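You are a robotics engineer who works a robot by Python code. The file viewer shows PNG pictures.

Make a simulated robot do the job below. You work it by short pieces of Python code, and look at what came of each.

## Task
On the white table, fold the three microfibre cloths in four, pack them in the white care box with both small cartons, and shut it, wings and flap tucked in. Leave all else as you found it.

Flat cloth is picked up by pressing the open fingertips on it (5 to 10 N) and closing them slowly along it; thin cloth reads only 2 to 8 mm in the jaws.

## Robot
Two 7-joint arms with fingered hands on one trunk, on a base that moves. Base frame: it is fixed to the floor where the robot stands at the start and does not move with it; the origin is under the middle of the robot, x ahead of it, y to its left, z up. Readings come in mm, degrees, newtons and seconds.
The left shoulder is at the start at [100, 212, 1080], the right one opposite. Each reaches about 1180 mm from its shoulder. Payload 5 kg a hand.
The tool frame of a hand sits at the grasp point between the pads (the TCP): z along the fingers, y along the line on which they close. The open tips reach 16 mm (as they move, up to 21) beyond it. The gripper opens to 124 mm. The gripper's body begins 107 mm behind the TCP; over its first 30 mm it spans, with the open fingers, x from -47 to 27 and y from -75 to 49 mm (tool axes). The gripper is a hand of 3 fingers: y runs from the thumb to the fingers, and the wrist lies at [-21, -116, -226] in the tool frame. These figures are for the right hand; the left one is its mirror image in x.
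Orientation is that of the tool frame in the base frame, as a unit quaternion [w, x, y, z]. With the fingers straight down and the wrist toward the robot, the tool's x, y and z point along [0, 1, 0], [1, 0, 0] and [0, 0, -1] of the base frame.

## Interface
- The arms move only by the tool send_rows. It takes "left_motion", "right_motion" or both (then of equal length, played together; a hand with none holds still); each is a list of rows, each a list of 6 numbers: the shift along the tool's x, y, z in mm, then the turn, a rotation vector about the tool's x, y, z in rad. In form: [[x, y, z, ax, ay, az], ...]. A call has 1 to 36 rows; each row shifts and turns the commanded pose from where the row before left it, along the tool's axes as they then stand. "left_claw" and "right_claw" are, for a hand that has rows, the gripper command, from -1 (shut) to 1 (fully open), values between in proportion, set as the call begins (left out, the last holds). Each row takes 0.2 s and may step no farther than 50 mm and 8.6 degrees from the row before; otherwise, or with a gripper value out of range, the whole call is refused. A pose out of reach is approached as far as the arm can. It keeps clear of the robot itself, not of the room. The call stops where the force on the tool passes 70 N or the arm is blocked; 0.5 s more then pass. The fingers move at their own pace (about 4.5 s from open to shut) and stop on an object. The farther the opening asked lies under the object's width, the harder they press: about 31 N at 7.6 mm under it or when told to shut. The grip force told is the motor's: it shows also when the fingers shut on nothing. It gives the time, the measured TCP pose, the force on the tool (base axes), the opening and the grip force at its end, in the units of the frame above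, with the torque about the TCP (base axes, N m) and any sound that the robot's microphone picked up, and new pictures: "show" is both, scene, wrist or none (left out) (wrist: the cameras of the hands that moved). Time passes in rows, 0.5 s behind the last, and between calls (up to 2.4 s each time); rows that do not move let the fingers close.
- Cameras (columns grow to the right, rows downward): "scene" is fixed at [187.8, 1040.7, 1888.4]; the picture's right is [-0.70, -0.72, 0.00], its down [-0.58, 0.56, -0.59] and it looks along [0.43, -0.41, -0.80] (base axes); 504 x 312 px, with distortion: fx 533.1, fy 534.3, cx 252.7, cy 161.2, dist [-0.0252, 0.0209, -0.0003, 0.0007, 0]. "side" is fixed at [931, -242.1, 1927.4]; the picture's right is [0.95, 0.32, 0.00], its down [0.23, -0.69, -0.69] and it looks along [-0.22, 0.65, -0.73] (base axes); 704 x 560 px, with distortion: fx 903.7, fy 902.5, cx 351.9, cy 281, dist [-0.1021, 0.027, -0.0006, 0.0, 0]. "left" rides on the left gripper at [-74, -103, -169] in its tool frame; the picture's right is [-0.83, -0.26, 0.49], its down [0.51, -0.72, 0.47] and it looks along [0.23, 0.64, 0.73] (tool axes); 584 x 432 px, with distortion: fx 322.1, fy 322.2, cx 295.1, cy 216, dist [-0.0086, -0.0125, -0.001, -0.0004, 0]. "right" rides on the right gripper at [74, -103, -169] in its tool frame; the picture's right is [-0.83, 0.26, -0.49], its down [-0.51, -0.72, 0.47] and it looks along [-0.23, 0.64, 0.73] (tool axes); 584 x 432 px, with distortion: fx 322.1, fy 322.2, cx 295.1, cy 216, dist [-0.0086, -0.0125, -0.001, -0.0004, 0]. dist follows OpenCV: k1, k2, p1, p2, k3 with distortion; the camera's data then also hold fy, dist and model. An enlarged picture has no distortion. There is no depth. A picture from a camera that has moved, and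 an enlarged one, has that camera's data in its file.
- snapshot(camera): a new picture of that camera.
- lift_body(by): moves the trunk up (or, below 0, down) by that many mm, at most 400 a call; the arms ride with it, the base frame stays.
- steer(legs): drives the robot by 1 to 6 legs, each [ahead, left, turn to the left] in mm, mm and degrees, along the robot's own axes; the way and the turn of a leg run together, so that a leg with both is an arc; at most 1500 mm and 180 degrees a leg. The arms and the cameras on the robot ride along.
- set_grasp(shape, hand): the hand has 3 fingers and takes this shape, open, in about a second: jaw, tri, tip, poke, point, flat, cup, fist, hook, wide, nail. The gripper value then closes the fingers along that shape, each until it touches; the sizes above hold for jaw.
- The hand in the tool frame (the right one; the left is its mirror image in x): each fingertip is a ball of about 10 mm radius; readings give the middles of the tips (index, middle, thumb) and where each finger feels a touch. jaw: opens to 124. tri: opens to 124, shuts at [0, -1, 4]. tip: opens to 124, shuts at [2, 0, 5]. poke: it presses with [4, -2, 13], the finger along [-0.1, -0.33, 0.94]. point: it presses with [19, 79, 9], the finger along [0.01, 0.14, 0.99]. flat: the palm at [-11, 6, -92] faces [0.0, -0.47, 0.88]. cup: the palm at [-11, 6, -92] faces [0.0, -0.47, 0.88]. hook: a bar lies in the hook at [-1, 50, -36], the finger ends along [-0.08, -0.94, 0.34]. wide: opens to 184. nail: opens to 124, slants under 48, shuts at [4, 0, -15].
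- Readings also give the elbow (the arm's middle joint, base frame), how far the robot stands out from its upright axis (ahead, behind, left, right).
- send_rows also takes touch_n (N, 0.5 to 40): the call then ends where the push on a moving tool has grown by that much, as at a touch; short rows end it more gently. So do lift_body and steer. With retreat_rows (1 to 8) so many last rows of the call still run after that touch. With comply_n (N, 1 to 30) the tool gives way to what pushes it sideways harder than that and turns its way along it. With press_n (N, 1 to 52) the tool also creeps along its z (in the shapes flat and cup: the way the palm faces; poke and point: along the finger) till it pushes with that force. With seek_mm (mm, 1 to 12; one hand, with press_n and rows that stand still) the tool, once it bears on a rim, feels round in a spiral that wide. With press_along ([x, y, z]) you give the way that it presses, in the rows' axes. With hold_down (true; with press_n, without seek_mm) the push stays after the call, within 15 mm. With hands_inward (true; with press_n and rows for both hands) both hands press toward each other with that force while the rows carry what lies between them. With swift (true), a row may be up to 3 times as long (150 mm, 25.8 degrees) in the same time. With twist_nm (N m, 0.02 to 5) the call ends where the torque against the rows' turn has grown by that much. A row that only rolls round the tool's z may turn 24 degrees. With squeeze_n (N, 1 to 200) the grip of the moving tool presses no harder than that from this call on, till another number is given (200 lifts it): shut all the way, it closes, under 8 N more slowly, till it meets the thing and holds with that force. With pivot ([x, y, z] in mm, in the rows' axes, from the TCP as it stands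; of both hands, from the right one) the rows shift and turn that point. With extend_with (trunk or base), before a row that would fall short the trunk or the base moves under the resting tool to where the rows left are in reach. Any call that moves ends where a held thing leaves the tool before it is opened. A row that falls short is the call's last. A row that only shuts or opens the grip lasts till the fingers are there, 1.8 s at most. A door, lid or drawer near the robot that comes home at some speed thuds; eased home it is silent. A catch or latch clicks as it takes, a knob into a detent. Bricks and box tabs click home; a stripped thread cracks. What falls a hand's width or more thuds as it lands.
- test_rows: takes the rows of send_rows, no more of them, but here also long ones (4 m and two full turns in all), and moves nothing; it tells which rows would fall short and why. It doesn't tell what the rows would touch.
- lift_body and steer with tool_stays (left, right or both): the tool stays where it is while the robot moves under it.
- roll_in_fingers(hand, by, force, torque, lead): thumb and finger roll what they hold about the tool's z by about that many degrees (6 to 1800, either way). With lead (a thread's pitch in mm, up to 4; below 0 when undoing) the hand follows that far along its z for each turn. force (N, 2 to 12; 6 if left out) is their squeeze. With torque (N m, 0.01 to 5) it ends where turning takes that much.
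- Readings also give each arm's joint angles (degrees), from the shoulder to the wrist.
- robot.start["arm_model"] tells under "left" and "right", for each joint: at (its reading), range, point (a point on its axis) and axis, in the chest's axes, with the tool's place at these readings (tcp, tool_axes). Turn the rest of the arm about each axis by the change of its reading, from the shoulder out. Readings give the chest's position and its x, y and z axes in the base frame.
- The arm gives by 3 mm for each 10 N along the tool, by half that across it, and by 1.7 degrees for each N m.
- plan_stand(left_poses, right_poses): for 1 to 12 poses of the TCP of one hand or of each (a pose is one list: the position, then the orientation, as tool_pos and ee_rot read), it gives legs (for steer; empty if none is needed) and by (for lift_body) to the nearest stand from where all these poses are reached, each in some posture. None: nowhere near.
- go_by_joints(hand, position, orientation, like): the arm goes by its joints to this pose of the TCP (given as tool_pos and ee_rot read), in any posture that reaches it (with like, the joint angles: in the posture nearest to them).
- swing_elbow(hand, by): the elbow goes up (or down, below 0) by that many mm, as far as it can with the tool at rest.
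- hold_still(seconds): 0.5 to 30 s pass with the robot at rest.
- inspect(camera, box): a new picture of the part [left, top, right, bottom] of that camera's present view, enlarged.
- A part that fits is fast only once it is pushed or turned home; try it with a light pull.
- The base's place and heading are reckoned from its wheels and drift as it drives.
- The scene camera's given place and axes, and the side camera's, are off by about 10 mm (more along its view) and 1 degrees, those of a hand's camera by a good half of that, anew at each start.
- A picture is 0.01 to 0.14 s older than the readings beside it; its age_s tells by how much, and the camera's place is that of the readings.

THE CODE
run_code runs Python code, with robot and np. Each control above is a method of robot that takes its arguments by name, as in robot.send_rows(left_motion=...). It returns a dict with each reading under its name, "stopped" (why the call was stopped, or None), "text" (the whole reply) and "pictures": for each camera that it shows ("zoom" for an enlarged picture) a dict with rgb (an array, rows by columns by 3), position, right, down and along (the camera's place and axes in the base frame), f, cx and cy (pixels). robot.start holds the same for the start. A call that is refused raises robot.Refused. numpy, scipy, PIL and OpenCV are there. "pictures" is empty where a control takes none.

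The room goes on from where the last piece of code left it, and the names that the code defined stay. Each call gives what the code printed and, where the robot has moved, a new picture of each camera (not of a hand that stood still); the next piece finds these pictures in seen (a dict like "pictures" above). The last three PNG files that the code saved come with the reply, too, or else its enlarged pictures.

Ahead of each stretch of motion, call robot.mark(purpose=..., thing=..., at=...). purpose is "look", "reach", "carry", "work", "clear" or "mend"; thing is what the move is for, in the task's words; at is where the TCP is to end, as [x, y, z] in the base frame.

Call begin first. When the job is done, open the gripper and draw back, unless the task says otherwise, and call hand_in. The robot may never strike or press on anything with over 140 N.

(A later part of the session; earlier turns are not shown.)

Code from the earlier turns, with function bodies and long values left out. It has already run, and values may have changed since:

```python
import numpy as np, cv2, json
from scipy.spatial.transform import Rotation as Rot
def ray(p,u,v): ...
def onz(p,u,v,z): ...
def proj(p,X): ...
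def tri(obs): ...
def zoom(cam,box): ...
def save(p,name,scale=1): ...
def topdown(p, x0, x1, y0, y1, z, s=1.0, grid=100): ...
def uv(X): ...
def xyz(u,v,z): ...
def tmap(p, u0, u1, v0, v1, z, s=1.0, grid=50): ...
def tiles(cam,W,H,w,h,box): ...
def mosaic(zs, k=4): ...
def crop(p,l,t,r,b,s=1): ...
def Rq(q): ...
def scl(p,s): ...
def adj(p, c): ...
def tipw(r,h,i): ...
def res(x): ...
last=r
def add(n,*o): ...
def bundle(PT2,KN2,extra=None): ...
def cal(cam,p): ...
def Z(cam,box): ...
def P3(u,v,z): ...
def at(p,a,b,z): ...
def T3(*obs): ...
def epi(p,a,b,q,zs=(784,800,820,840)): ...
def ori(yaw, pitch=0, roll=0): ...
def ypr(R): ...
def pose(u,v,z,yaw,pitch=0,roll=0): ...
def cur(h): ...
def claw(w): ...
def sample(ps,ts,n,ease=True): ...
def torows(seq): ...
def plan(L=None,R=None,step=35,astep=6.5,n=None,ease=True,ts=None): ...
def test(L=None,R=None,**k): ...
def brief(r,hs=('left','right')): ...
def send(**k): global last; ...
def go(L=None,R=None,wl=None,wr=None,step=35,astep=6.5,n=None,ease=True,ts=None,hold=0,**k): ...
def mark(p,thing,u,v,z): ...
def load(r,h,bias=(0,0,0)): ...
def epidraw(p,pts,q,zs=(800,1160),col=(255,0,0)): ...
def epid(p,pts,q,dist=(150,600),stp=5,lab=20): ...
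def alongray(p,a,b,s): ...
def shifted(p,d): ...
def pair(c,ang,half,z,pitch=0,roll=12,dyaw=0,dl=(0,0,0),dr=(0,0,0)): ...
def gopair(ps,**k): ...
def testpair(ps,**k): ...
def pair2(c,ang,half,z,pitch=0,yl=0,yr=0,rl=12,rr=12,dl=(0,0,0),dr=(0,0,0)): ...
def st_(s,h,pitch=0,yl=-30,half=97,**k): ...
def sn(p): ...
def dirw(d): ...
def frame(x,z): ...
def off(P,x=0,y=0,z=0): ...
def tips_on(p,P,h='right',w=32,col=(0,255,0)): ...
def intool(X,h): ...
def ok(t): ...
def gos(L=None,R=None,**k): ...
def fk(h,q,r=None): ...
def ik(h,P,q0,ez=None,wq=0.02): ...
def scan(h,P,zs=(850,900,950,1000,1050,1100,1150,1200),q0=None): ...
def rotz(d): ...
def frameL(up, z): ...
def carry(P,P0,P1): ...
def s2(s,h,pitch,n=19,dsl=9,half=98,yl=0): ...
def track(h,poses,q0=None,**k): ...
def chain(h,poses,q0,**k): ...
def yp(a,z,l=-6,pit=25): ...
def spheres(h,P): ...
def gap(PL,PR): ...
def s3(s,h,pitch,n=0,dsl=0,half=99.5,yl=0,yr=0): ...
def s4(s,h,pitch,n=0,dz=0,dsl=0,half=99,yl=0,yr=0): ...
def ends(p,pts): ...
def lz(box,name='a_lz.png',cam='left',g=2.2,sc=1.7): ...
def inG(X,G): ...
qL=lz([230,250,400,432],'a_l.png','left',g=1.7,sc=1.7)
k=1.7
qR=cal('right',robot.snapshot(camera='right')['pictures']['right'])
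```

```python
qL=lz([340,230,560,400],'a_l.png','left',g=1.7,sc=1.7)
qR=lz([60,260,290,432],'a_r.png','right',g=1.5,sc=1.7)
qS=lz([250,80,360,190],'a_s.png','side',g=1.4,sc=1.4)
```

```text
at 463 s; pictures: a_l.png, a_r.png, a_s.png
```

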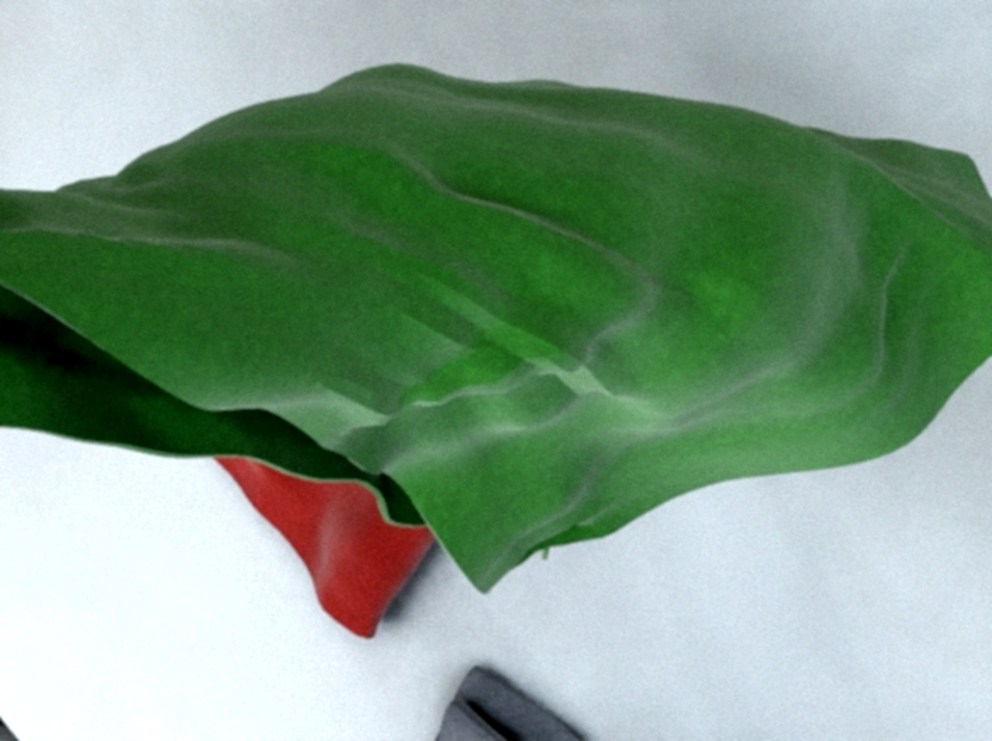

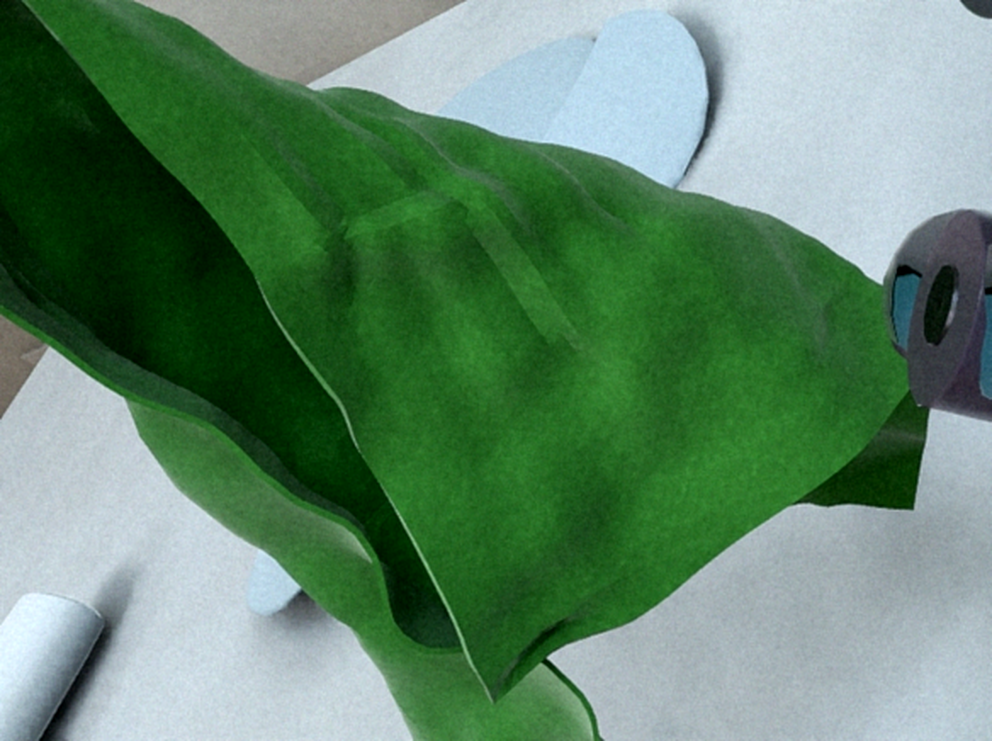

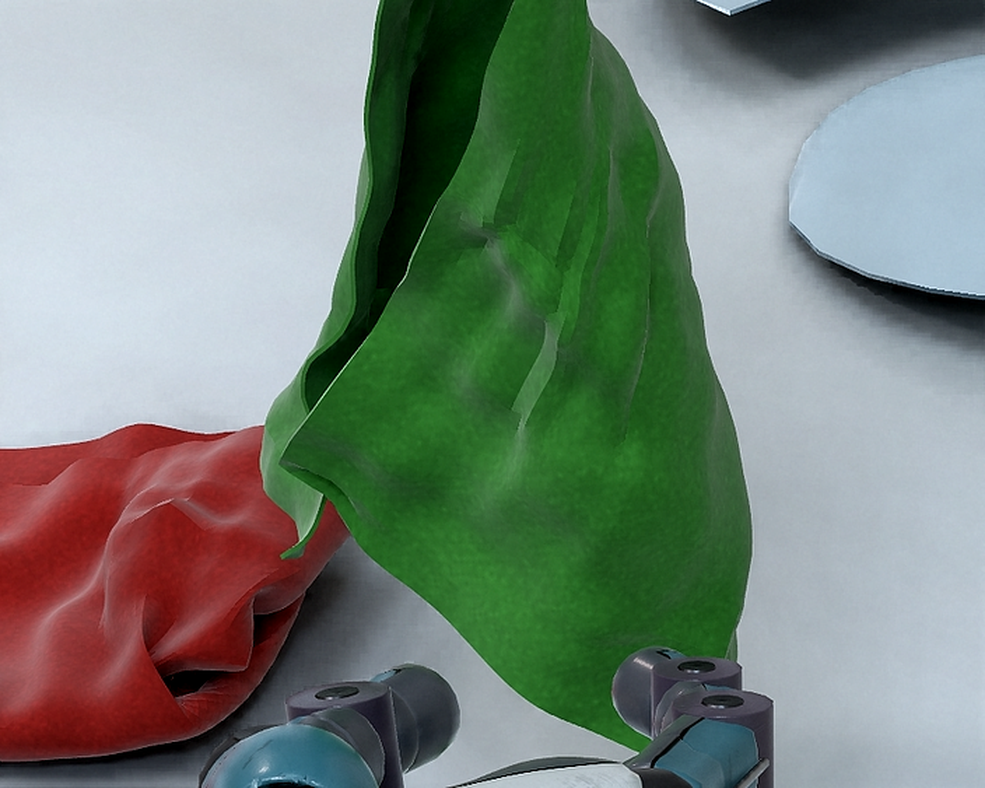

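```python
k=1.7;ks=1.4
print('a',T3((qL,485/k,593/k),(qR,495/k,701/k),(qS,279/ks,464/ks)),T3((qR,495/k,701/k),(qS,279/ks,464/ks)))
print('edge1',T3((qL,380/k,473/k),(qR,343/k,408/k),(qS,405/ks,280/ks)),T3((qR,343/k,408/k),(qS,405/ks,280/ks)))
print('c(other corner)',T3((qL,545/k,558/k),(qS,282/ks,557/ks)))
pts=[(440,590),(570,645),(660,603),(790,505)]
im=epid(qR,[(a/k,b/k) for a,b in pts],qL,dist=(280,460),stp=4,lab=40); save(im,'a_e.png',1.7)
im=epid(qR,[(a/k,b/k) for a,b in pts],qS,dist=(280,460),stp=4,lab=40); save(im,'a_e2.png',1.4)
for a,b in pts: print([ (s,tuple(int(x) for x in alongray(qR,a/k,b/k,s))) for s in (320,340,360,380,400)])
```

```text
a (array([294.8, 488.9, 967. ]), [2.3, 2.8, 0.7]) (array([294.9, 496.3, 962.8]), [1.4, 1.4])
edge1 (array([ 327.8,  485.3, 1022.9]), [1.8, 2.8, 1.3]) (array([ 326.6,  483.2, 1024.8]), [1.9, 1.9])
c(other corner) (array([295.5, 495.2, 932.7]), [1.3, 1.3])
[(320, (304, 485, 991)), (340, (309, 502, 981)), (360, (314, 518, 971)), (380, (319, 535, 962)), (400, (324, 552, 952))]
[(320, (300, 471, 968)), (340, (305, 487, 957)), (360, (310, 503, 945)), (380, (315, 519, 934)), (400, (319, 534, 923))]
[(320, (310, 460, 958)), (340, (315, 475, 946)), (360, (321, 491, 934)), (380, (326, 506, 922)), (400, (331, 521, 910))]
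[(320, (330, 442, 946)), (340, (337, 456, 933)), (360, (343, 470, 920)), (380, (350, 484, 908)), (400, (357, 498, 895))]
at 463 s; pictures: a_e.png, a_e2.png
```

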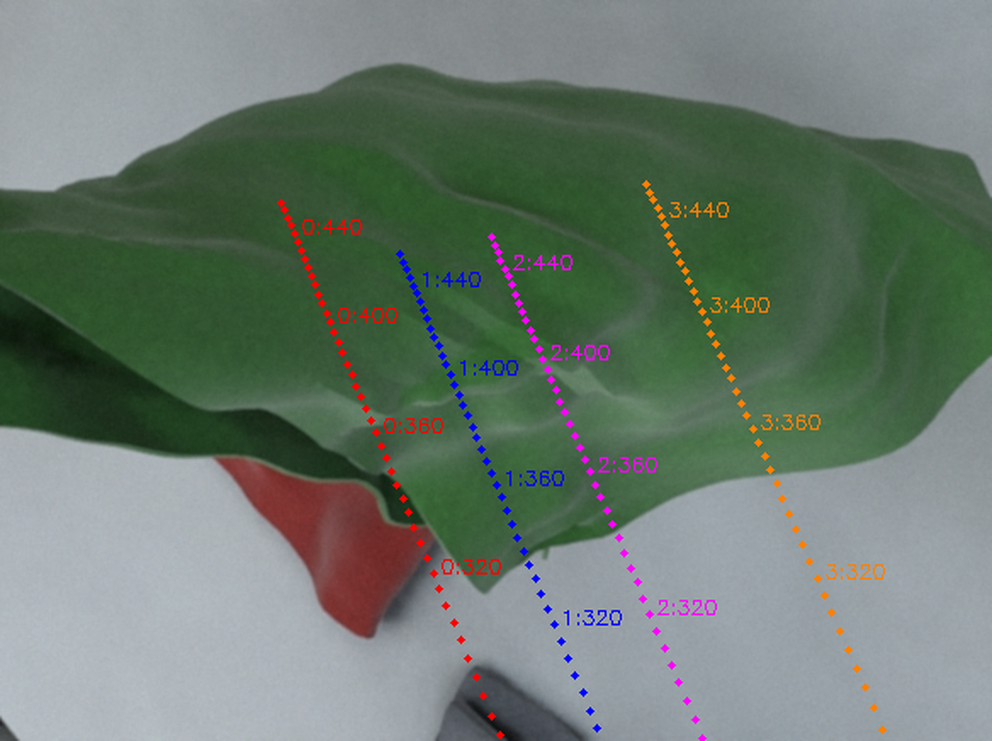

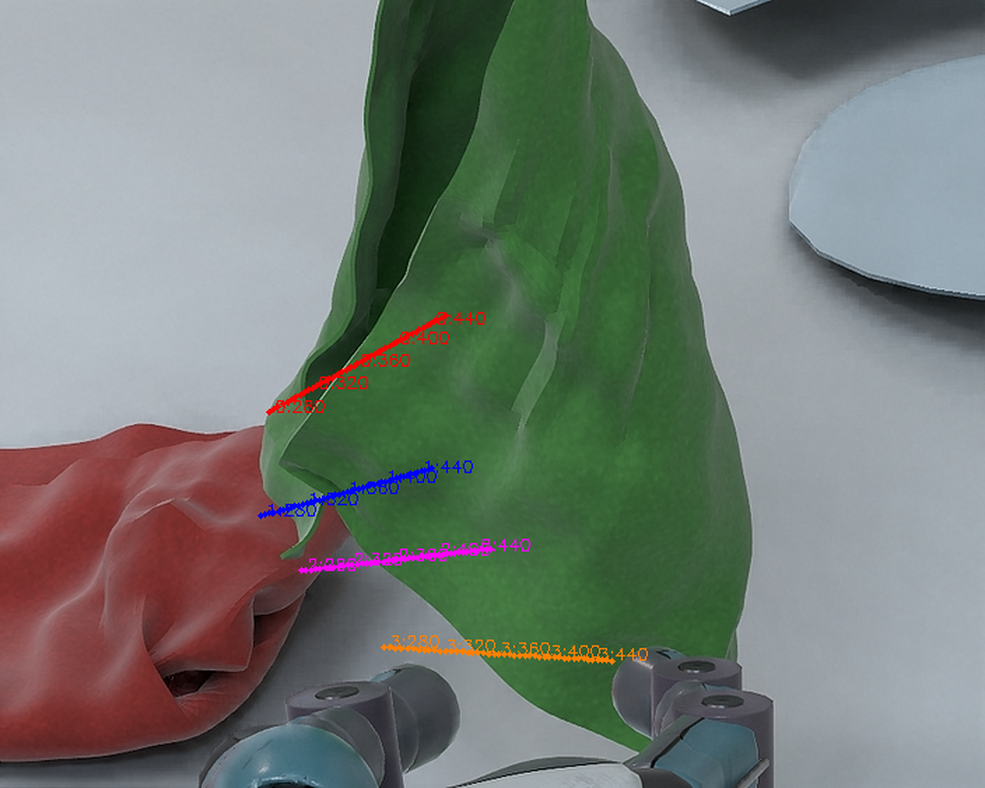

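```python
print([ (j['range']) for j in robot.start['arm_model']['left']['joints']] if 'joints' in robot.start['arm_model']['left'] else robot.start['arm_model']['left'])
P0=cur('left')
for (u,v) in ((362,505),(400,560),(330,560)):
  for roll in (30,10):
    res=[]
    for yl in (80,95,110,125,140):
        rows,_=plan([pose(u,v,1150,yl,0,roll)],None); t=robot.test_rows(left_motion=rows['left'][:36]); res.append(ok(t))
    print(u,v,roll,res)
```

```text
{'at': [2.09, 57.38, 74.7, 131.52, 82.88, -97.0, 9.86], 'range': [[-66.0, 170.0], [-23.0, 147.0], [-147.0, 147.0], [2.0, 144.0], [-164.0, 164.0], [-115.0, 115.0], [-172.0, 172.0]], 'point': [[20.0, 127.9, 0.0], [20.0, 211.7, 0.0], [22.8, 332.6, -77.3], [37.8, 633.3, -228.3], [66.8, 644.5, -85.8], [115.5, 593.7, 206.1], [168.2, 593.8, 190.5]], 'axis': [[0.0, -1.0, 0.0], [0.9993, 0.0, 0.0365], [-0.0197, -0.8422, 0.5388], [0.972, -0.1422, -0.1868], [-0.1621, 0.1689, -0.9722], [-0.0481, -0.9854, -0.1632], [-0.9585, -0.0005, 0.285]], 'slides': [False, False, False, False, False, False, False], 'tcp': [342.6, 572.5, 93.5], 'tool_axes': [[-0.0007, 1.0, -0.0009], [0.8045, 0.0011, 0.594], [0.594, -0.0003, -0.8045]]}
362 505 30 [True, True, True, False, False]
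362 505 10 [True, True, True, True, True]
400 560 30 [True, True, True, False, False]
400 560 10 [True, True, True, True, True]
330 560 30 [True, True, True, False, False]
330 560 10 [True, True, True, True, True]
at 463 s; pictures: scene, side
```

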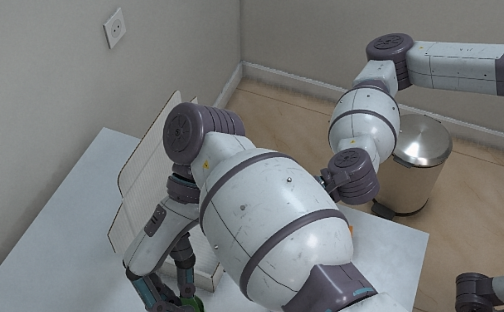

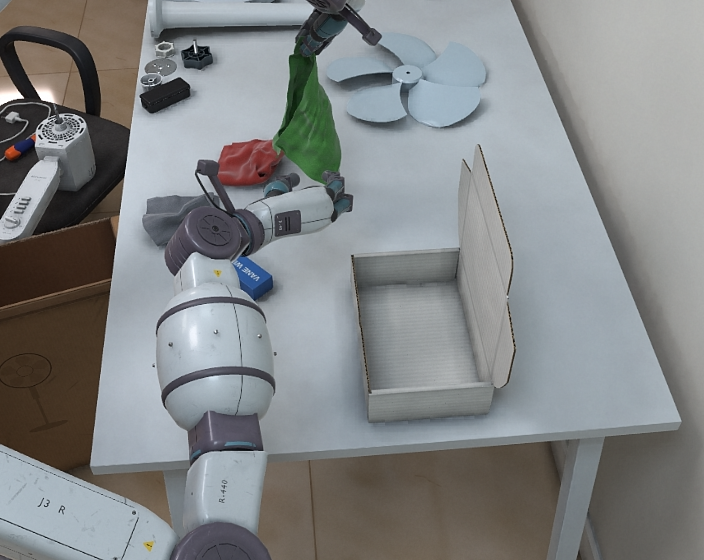

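```python
ca=np.array([295,491,966.])
Rg0=frame((0.49,-0.08,0.86),(0.67,-0.47,-0.58)); print(ypr(Rg0))
G0=(xyz(*ca),Rg0)
qr=np.array(last['right_joint angles'],float); ql=np.array(last['left_joint angles'],float)
for (u,v) in ((362,470),(400,480)):
 for yl,roll in ((110,30),(120,25),(130,20),(140,12)):
    PL=pose(u,v,1150,yl,0,roll)
    rows,_=plan([PL],None); okL=ok(robot.test_rows(left_motion=rows['left'][:36]))
    Gc=carry(G0,P0,pose(u,v,1150,yl,0,30))
    out=[]
    for d in (0,12,25):
        Gd=(Gc[0],Gc[1]@Rot.from_rotvec([np.radians(d),0,0]).as_matrix())
        G=off(Gd,23,0,15); PG=off(G,0,0,-55)
        rows,_=plan(None,[PG,G]); t=robot.test_rows(right_motion=rows['right'][:36])
        q,e,el=ik('right',G,qr)
        out.append((d,np.round(ypr(G[1])).tolist(),ok(t),round(q[5]),el.round(0).tolist()))
    q,e,el=ik('left',PL,ql)
    print(u,v,yl,roll,okL,np.round(q).tolist(),el.round(0),'corner',uv(Gc[0]).round(0)); 
    for o in out: print('    ',o)
```

```text
[-117.6   10.3   61.7]
362 470 110 30 True [157.0, 18.0, -146.0, 67.0, 121.0, -115.0, 109.0] [  63.  454. 1458.] corner [332. 409. 966.]
     (0, [-66.0, 10.0, 62.0], True, -115, [101.0, 36.0, 897.0])
     (12, [-55.0, 4.0, 60.0], True, -115, [189.0, -21.0, 976.0])
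     (25, [-44.0, -2.0, 60.0], True, -104, [199.0, -67.0, 968.0])
362 470 120 25 True [157.0, 20.0, -146.0, 67.0, 125.0, -115.0, 121.0] [  57.  464. 1459.] corner [343. 405. 966.]
     (0, [-56.0, 10.0, 62.0], True, -115, [192.0, -21.0, 981.0])
     (12, [-45.0, 4.0, 60.0], True, -105, [202.0, -63.0, 975.0])
     (25, [-34.0, -2.0, 60.0], True, -93, [210.0, -110.0, 974.0])
362 470 130 20 True [158.0, 22.0, -144.0, 68.0, 128.0, -115.0, 133.0] [  50.  476. 1458.] corner [355. 403. 966.]
     (0, [-46.0, 10.0, 62.0], True, -105, [203.0, -63.0, 978.0])
     (12, [-35.0, 4.0, 60.0], True, -94, [212.0, -105.0, 978.0])
     (25, [-24.0, -2.0, 60.0], True, -82, [219.0, -150.0, 985.0])
362 470 140 12 True [157.0, 25.0, -139.0, 71.0, 126.0, -115.0, 150.0] [  39.  499. 1451.] corner [366. 403. 966.]
     (0, [-36.0, 10.0, 62.0], True, -94, [212.0, -104.0, 979.0])
     (12, [-25.0, 4.0, 60.0], True, -83, [219.0, -144.0, 985.0])
     (25, [-14.0, -2.0, 60.0], True, -69, [227.0, -183.0, 1000.0])
400 480 110 30 True [153.0, 16.0, -147.0, 58.0, 120.0, -115.0, 104.0] [  87.  436. 1437.] corner [370. 419. 966.]
     (0, [-66.0, 10.0, 62.0], True, -115, [144.0, 33.0, 944.0])
     (12, [-55.0, 4.0, 60.0], True, -110, [194.0, -18.0, 987.0])
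     (25, [-44.0, -2.0, 60.0], True, -100, [205.0, -64.0, 980.0])
400 480 120 25 True [154.0, 17.0, -147.0, 58.0, 124.0, -115.0, 116.0] [  81.  444. 1439.] corner [381. 415. 966.]
     (0, [-56.0, 10.0, 62.0], True, -110, [197.0, -17.0, 991.0])
     (12, [-45.0, 4.0, 60.0], True, -101, [207.0, -60.0, 985.0])
     (25, [-34.0, -2.0, 60.0], True, -89, [215.0, -106.0, 985.0])
400 480 130 20 True [154.0, 18.0, -147.0, 59.0, 128.0, -115.0, 127.0] [  77.  450. 1442.] corner [393. 413. 966.]
     (0, [-46.0, 10.0, 62.0], True, -100, [208.0, -59.0, 988.0])
     (12, [-35.0, 4.0, 60.0], True, -90, [216.0, -101.0, 988.0])
     (25, [-24.0, -2.0, 60.0], True, -77, [224.0, -143.0, 994.0])
400 480 140 12 True [155.0, 20.0, -143.0, 61.0, 127.0, -115.0, 143.0] [  69.  465. 1441.] corner [404. 413. 966.]
     (0, [-36.0, 10.0, 62.0], True, -89, [216.0, -99.0, 989.0])
     (12, [-25.0, 4.0, 60.0], True, -78, [224.0, -138.0, 995.0])
     (25, [-14.0, -2.0, 60.0], True, -65, [231.0, -174.0, 1009.0])
at 463 s; pictures: scene, side
```

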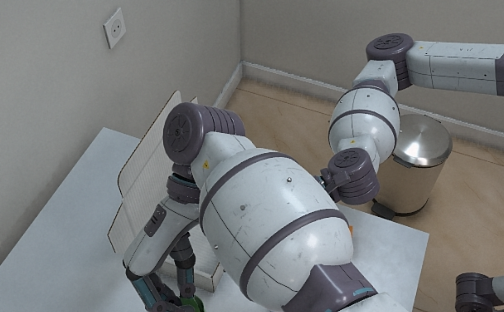

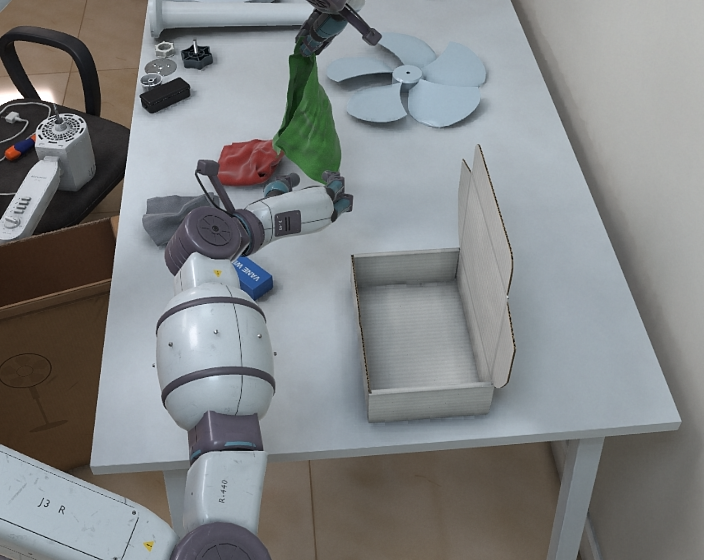

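```python
PL=pose(390,480,1150,120,0,26)
Gc=carry(G0,P0,pose(390,480,1150,120,0,30))
Gd=(Gc[0],Gc[1]@Rot.from_rotvec([np.radians(8),0,0]).as_matrix()); G=off(Gd,23,0,15); PG=off(G,0,0,-85)
print(uv(PG[0]),ypr(PG[1]),gap(PL,PG))
mark('mend','green cloth',*uv(G[0]))
r=gos(L=[PL],R=[PG],astep=4.5,wr=28,hold=8)
qR=cal('right',robot.snapshot(camera='right')['pictures']['right']); save(qR,'a_r.png',1.6)
```

```text
[ 329.7  386.8 1019.7] [-48.7   6.4  60.8] 121.8483451137379
18 rows: every row is in reach
left fingertips at the last pose, as now bent (base frame): [[505.0, 899.0, 1140.0], [496.0, 878.0, 1154.0], [512.0, 885.0, 1146.0]]
right fingertips at the last pose, as now bent (base frame): [[515.0, 779.0, 1028.0], [512.0, 767.0, 1006.0], [465.0, 795.0, 1015.0]]
t 467.9 stopped None
left uvz [ 388.3  480.7 1147.8] ypr [118.1  -0.5  25.4] F [0.1, 0.2, -0.2] w 0.0 g 30.3 elb [  75.  452. 1440.] q [154, 18, -146, 60, 123, -116, 115]
right uvz [ 329.4  386.7 1019.9] ypr [-48.4   6.2  60.8] F [0.2, 0.0, 1.0] w 26.1 g 0.1 elb [207. -68. 981.] q [91, 2, -78, 108, -12, -115, 146]
  > left_mean force: [-0.03, -0.03, 0.04]
  > right_mean force: [0.18, -0.13, 0.98]
  > left joints allow a turn about the tool's z of: [210.0, 0.0]
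  > right joints allow a turn about the tool's z of: [40.0, -270.0]
at 469 s; pictures: scene, right, left, side, a_r.png
```

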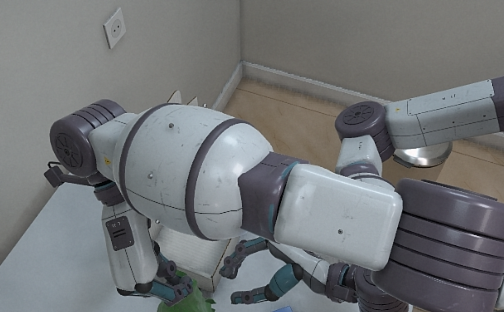

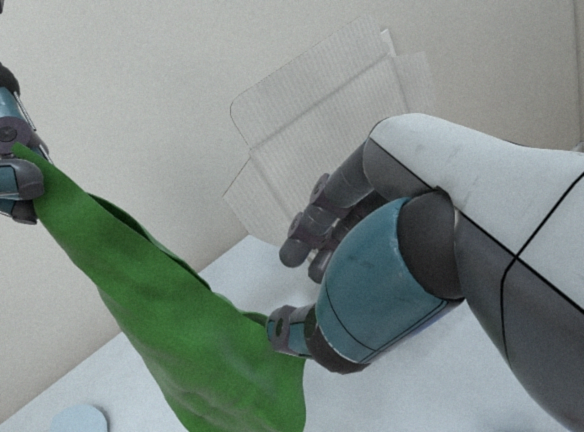

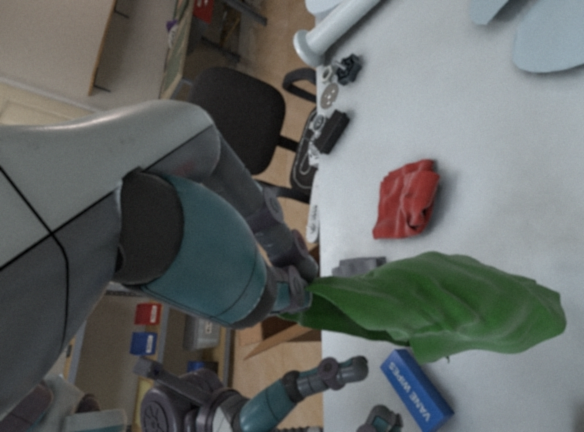

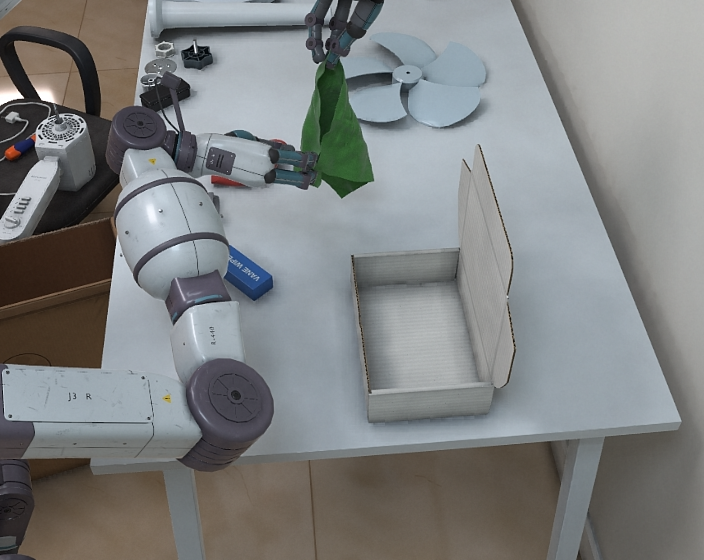

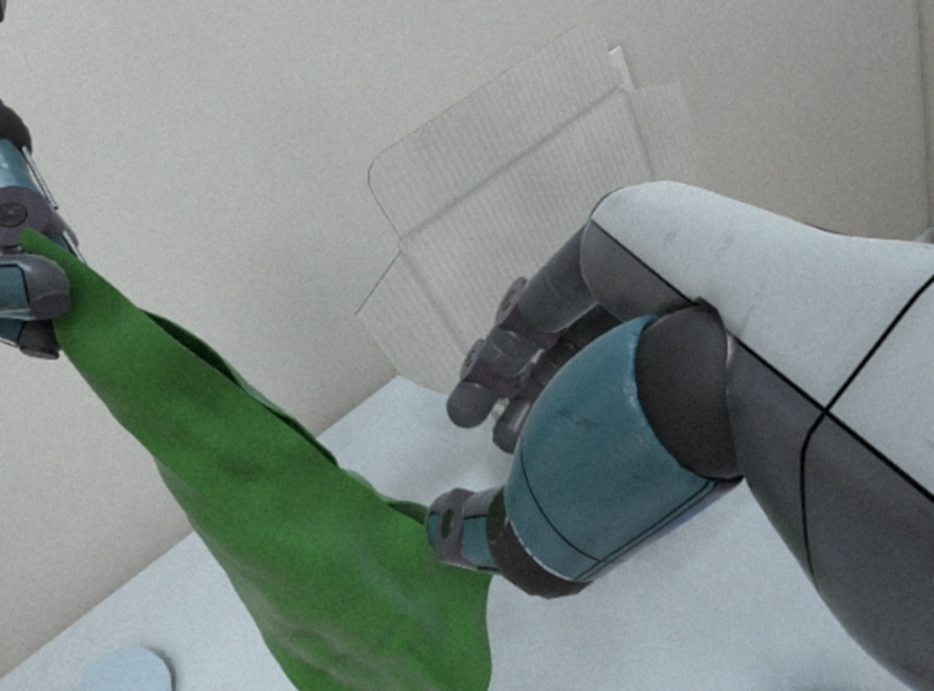

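```python
qL=lz([320,270,520,432],'a_l.png','left',g=1.7,sc=1.7)
qR=lz([130,210,340,380],'a_r.png','right',g=1.7,sc=1.7)
qS=lz([280,100,390,205],'a_s.png','side',g=1.5,sc=1.4)
qC=Z('scene',[140,240,260,312])
```

```text
at 469 s; pictures: a_l.png, a_r.png, a_s.png
```

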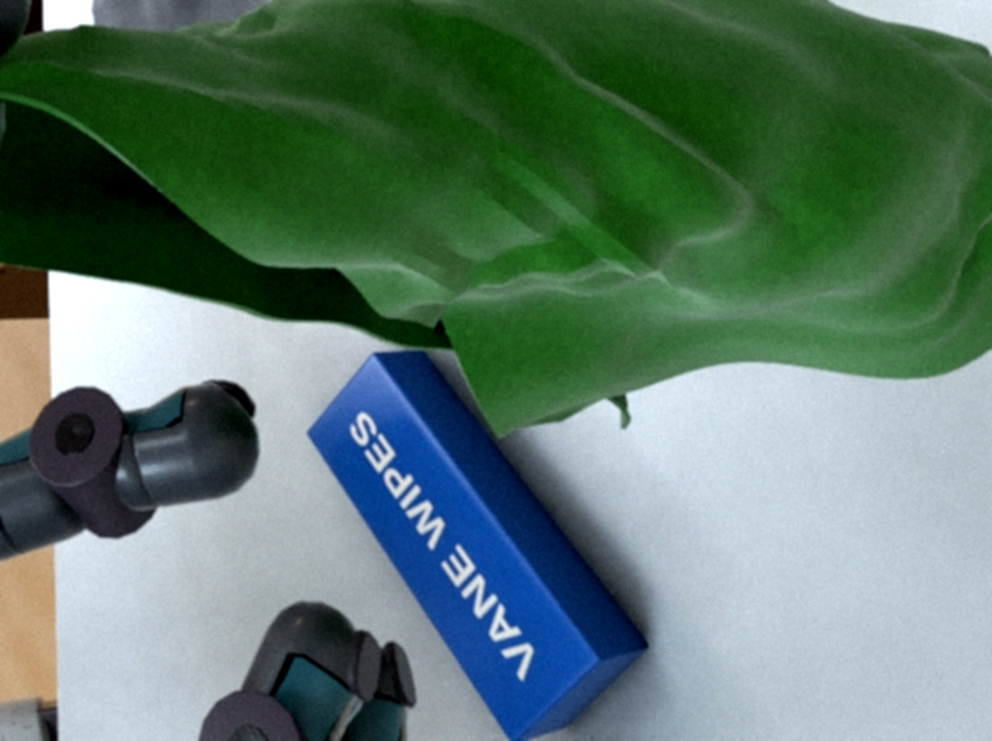

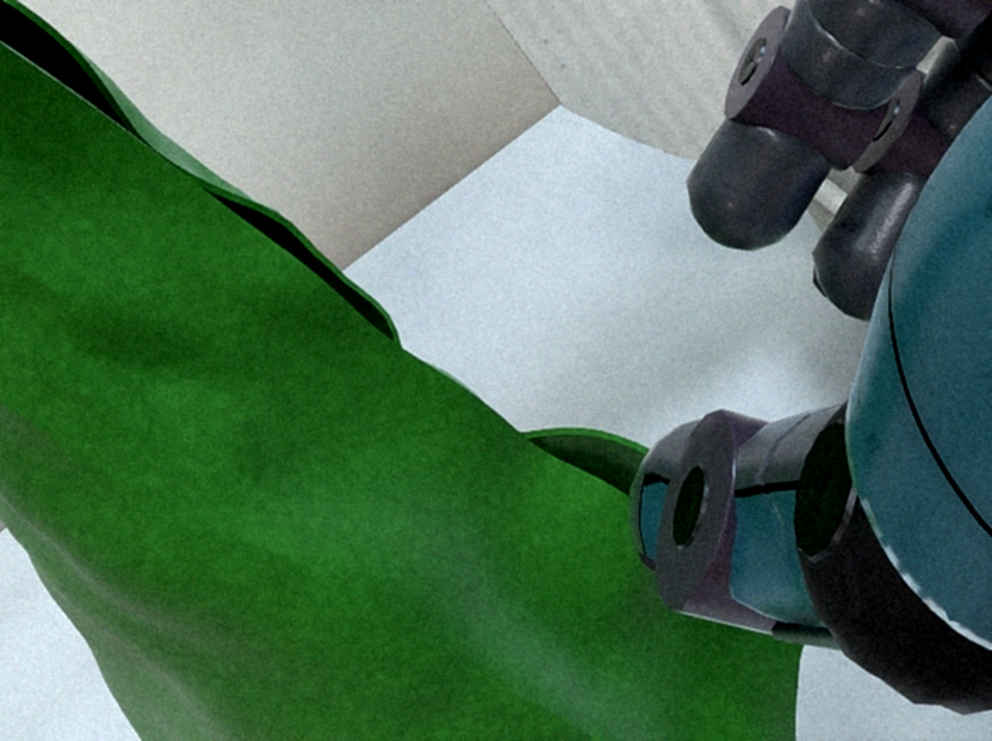

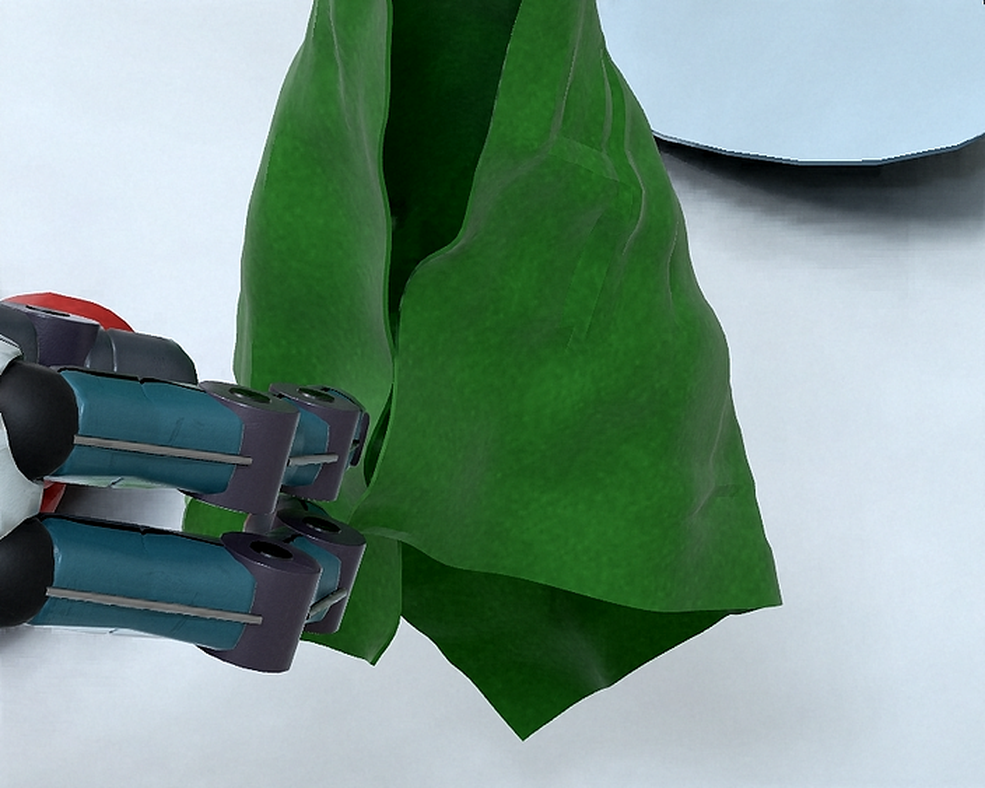

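```python
a1=T3((qL,498/k,438/k),(qS,345/ks,528/ks)); print('a',a1)
print('kink',T3((qL,440/k,315/k),(qS,403/ks,290/ks)))
print('kink2',T3((qL,335/k,270/k),(qS,457/ks,243/ks)))
print('c',T3((qL,626/k,429/k),(qS,373/ks,664/ks)))
pts=[(385,470),(395,400),(440,558),(500,575),(600,600)]
im=epid(qS,[(a/ks,b/ks) for a,b in pts],qL,dist=(1150,1400),stp=5,lab=50); save(im,'a_e.png',1.7)
for a,b in pts: print([ (s,tuple(int(x) for x in alongray(qS,a/ks,b/ks,s))) for s in (1230,1250,1270,1290,1310)])
im=tips_on(qL,cur('right'),'right',26); save(im,'a_l.png',1.7)
im=tips_on(qS,cur('right'),'right',26); save(im,'a_s.png',1.4)
```

```text
a (array([359.7, 418.7, 964.2]), [0.6, 0.6])
kink (array([ 376. ,  445.3, 1007. ]), [1.7, 1.7])
kink2 (array([ 379.7,  448.2, 1026.8]), [9.6, 9.6])
c (array([365.6, 419.2, 923.5]), [1.3, 1.3])
[(1230, (359, 226, 1138)), (1250, (359, 242, 1125)), (1270, (360, 257, 1112)), (1290, (361, 273, 1100)), (1310, (362, 288, 1087))]
[(1230, (361, 234, 1148)), (1250, (362, 250, 1135)), (1270, (363, 265, 1122)), (1290, (364, 281, 1110)), (1310, (364, 296, 1097))]
[(1230, (368, 216, 1126)), (1250, (369, 231, 1113)), (1270, (370, 246, 1100)), (1290, (370, 261, 1087)), (1310, (371, 277, 1074))]
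[(1230, (378, 213, 1123)), (1250, (380, 228, 1110)), (1270, (381, 243, 1097)), (1290, (382, 258, 1084)), (1310, (383, 274, 1071))]
[(1230, (396, 208, 1120)), (1250, (398, 224, 1107)), (1270, (399, 239, 1094)), (1290, (400, 254, 1081)), (1310, (402, 269, 1068))]
at 469 s; pictures: a_e.png, a_l.png, a_s.png
```

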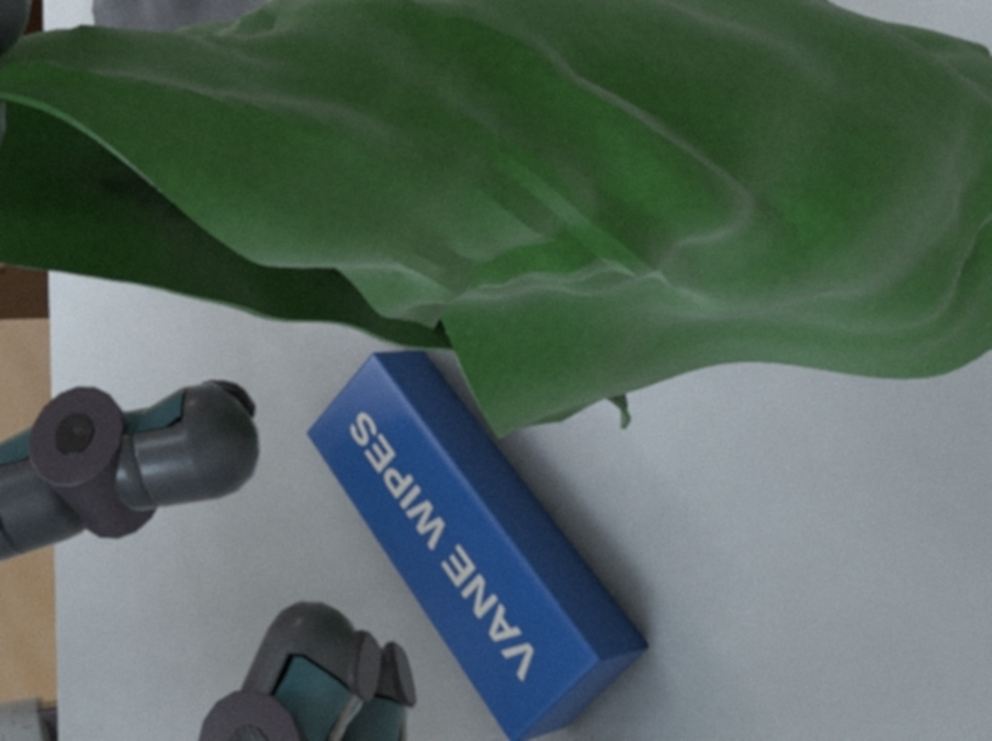

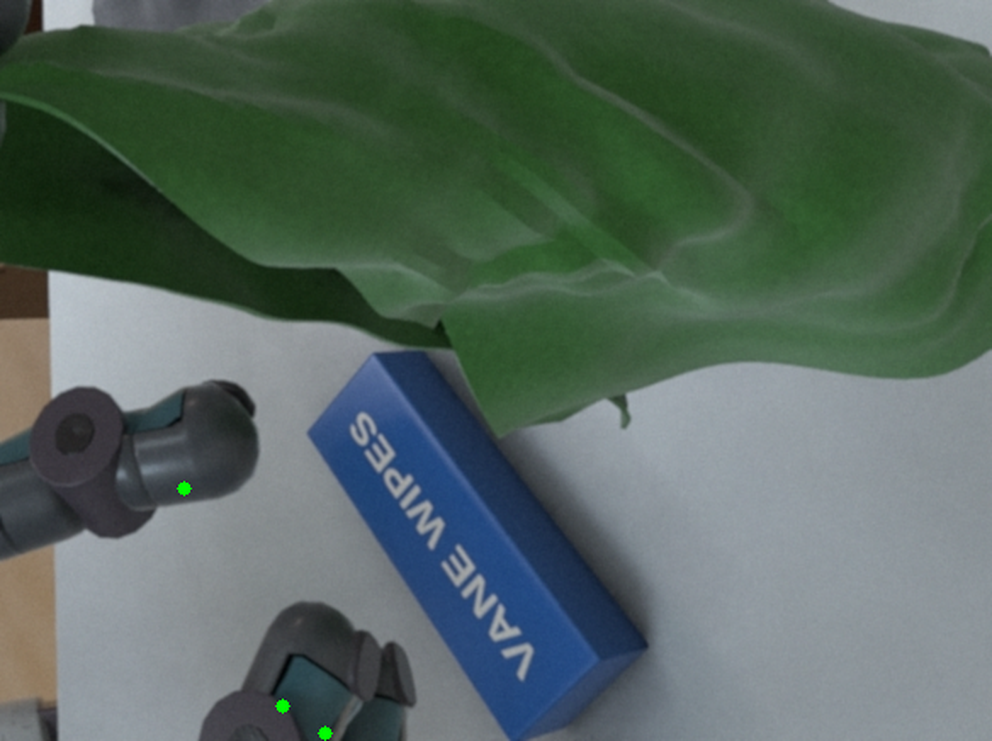

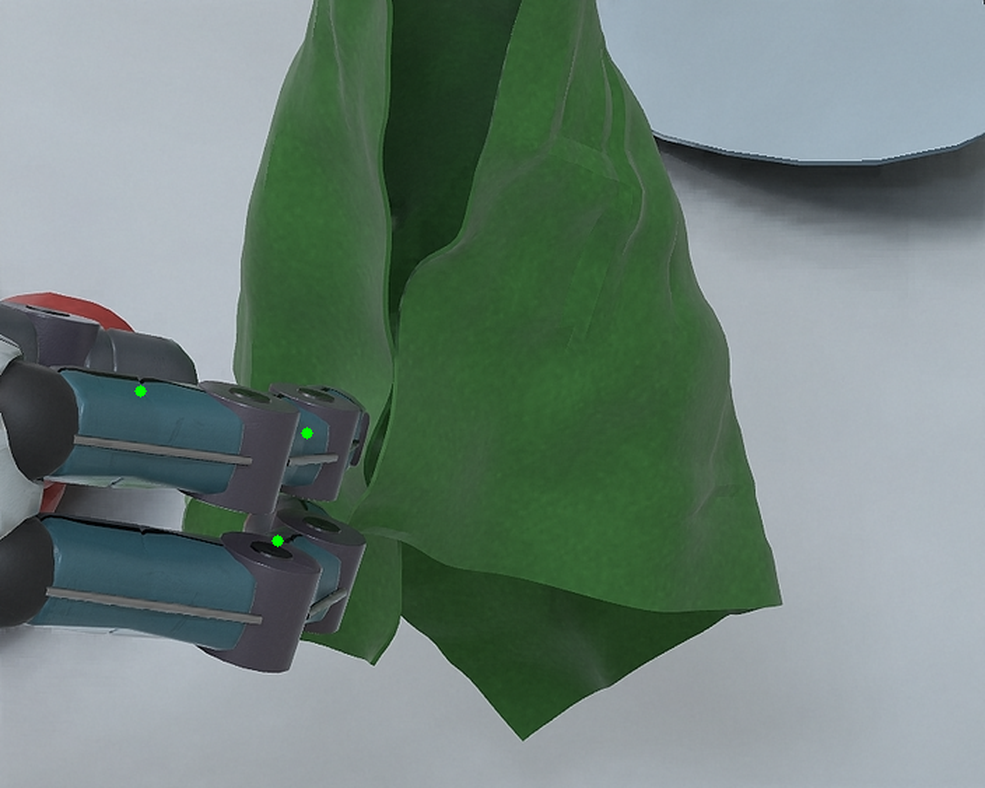

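```python
Pr=cur('right'); ft=np.array(last['right_fingertips'])
th=T3((qL,205/k,441/k),(qS,152/ks,376/ks)); ix=T3((qL,310/k,655/k),(qS,322/ks,428/ks))
thp=uv(Pr[0]+Pr[1]@ft[2]); ixp=uv(Pr[0]+Pr[1]@ft[0]); print(th,thp,ix,ixp)
dd=((th[0]-thp)+(ix[0]-ixp))/2; print('offset',dd)
pts=[(385,470),(440,558),(500,575),(600,600)]
im=epid(qS,[(a/ks,b/ks) for a,b in pts],qL,dist=(1420,1600),stp=4,lab=20); save(im,'a_e.png',1.7)
for a,b in pts: print([ (s,tuple(int(x) for x in alongray(qS,a/ks,b/ks,s))) for s in (1460,1480,1500,1520,1540)])
```

```text
(array([ 319.1,  416.3, 1011.5]), [0.1, 0.1]) [ 315.9  406.9 1015.3] (array([ 353.5,  383.6, 1021.8]), [0.3, 0.3]) [ 351.1  374.5 1028.2]
offset [ 2.8  9.2 -5.1]
[(1460, (367, 404, 992)), (1480, (368, 419, 979)), (1500, (369, 435, 966)), (1520, (369, 450, 954)), (1540, (370, 465, 941))]
[(1460, (378, 391, 977)), (1480, (379, 406, 964)), (1500, (380, 421, 951)), (1520, (381, 437, 938)), (1540, (381, 452, 926))]
[(1460, (391, 388, 974)), (1480, (392, 403, 961)), (1500, (393, 418, 948)), (1520, (394, 433, 935)), (1540, (395, 449, 922))]
[(1460, (412, 382, 970)), (1480, (413, 398, 957)), (1500, (414, 413, 944)), (1520, (416, 428, 931)), (1540, (417, 443, 918))]
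at 469 s; pictures: a_e.png
```

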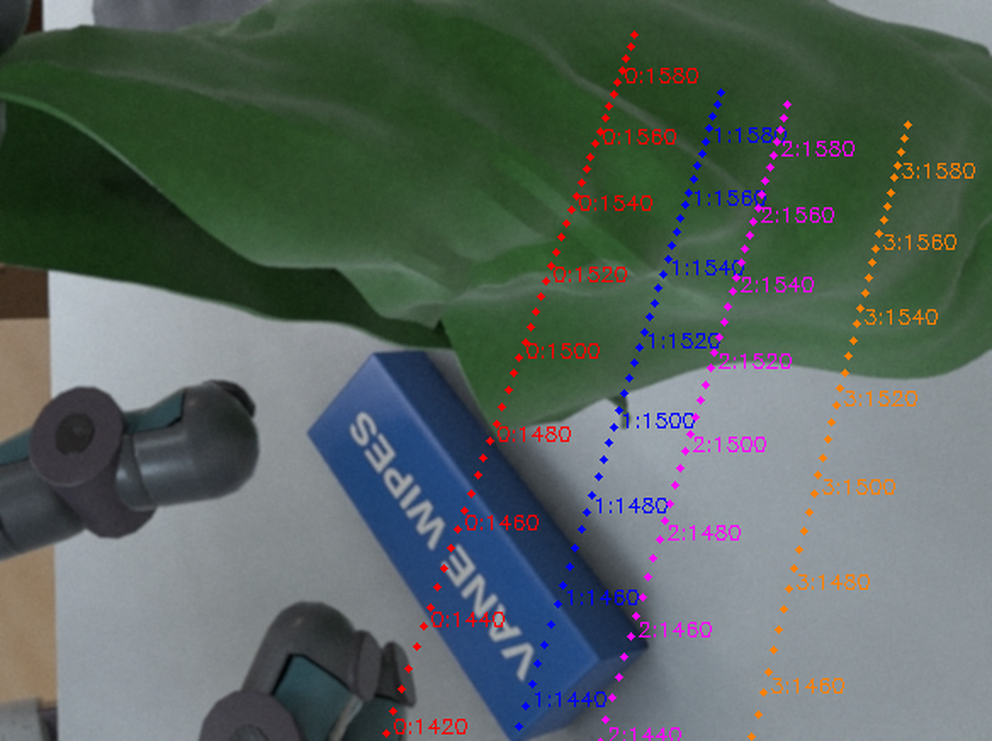

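```python
ca=a1[0]-dd; print(ca)
Rg=ori(-52,7,60)
G=off((xyz(*ca),Rg),21,5,15); print(uv(G[0]),intool(uv(G[0]),'right'))
print('up,side in G',Rg.T@dirw((0.42,0.25,0.87)),Rg.T@dirw((0.74,0.28,-0.61)))
r=gos(R=[off(G,0,0,-30)],step=14,hold=1)
qL=lz([320,270,520,432],'a_l.png','left',g=1.7,sc=1.7)
qR=lz([160,190,370,360],'a_r.png','right',g=1.7,sc=1.7)
qS=lz([280,100,390,205],'a_s.png','side',g=1.5,sc=1.4)
```

```text
[356.9 409.5 969.3]
[377.7 421.  980.6] [-6.   2.1 70.8]
up,side in G [ 1.   0.2 -0. ] [-0.2  0.2  1. ]
4 rows: every row is in reach
right fingertips at the last pose, as now bent (base frame): [[529.0, 807.0, 1003.0], [526.0, 795.0, 982.0], [485.0, 825.0, 990.0]]
t 470.5 stopped None
right uvz [356.4 406.6 995.6] ypr [-52.3   7.1  60.1] F [0.2, 0.0, 0.8] w 26.1 g 0.1 elb [201. -45. 982.] q [92, -1, -80, 100, -12, -114, 148]
  > right joints allow a turn about the tool's z of: [50.0, -270.0]
at 471 s; pictures: scene, right, side, a_l.png, a_r.png, a_s.png
```

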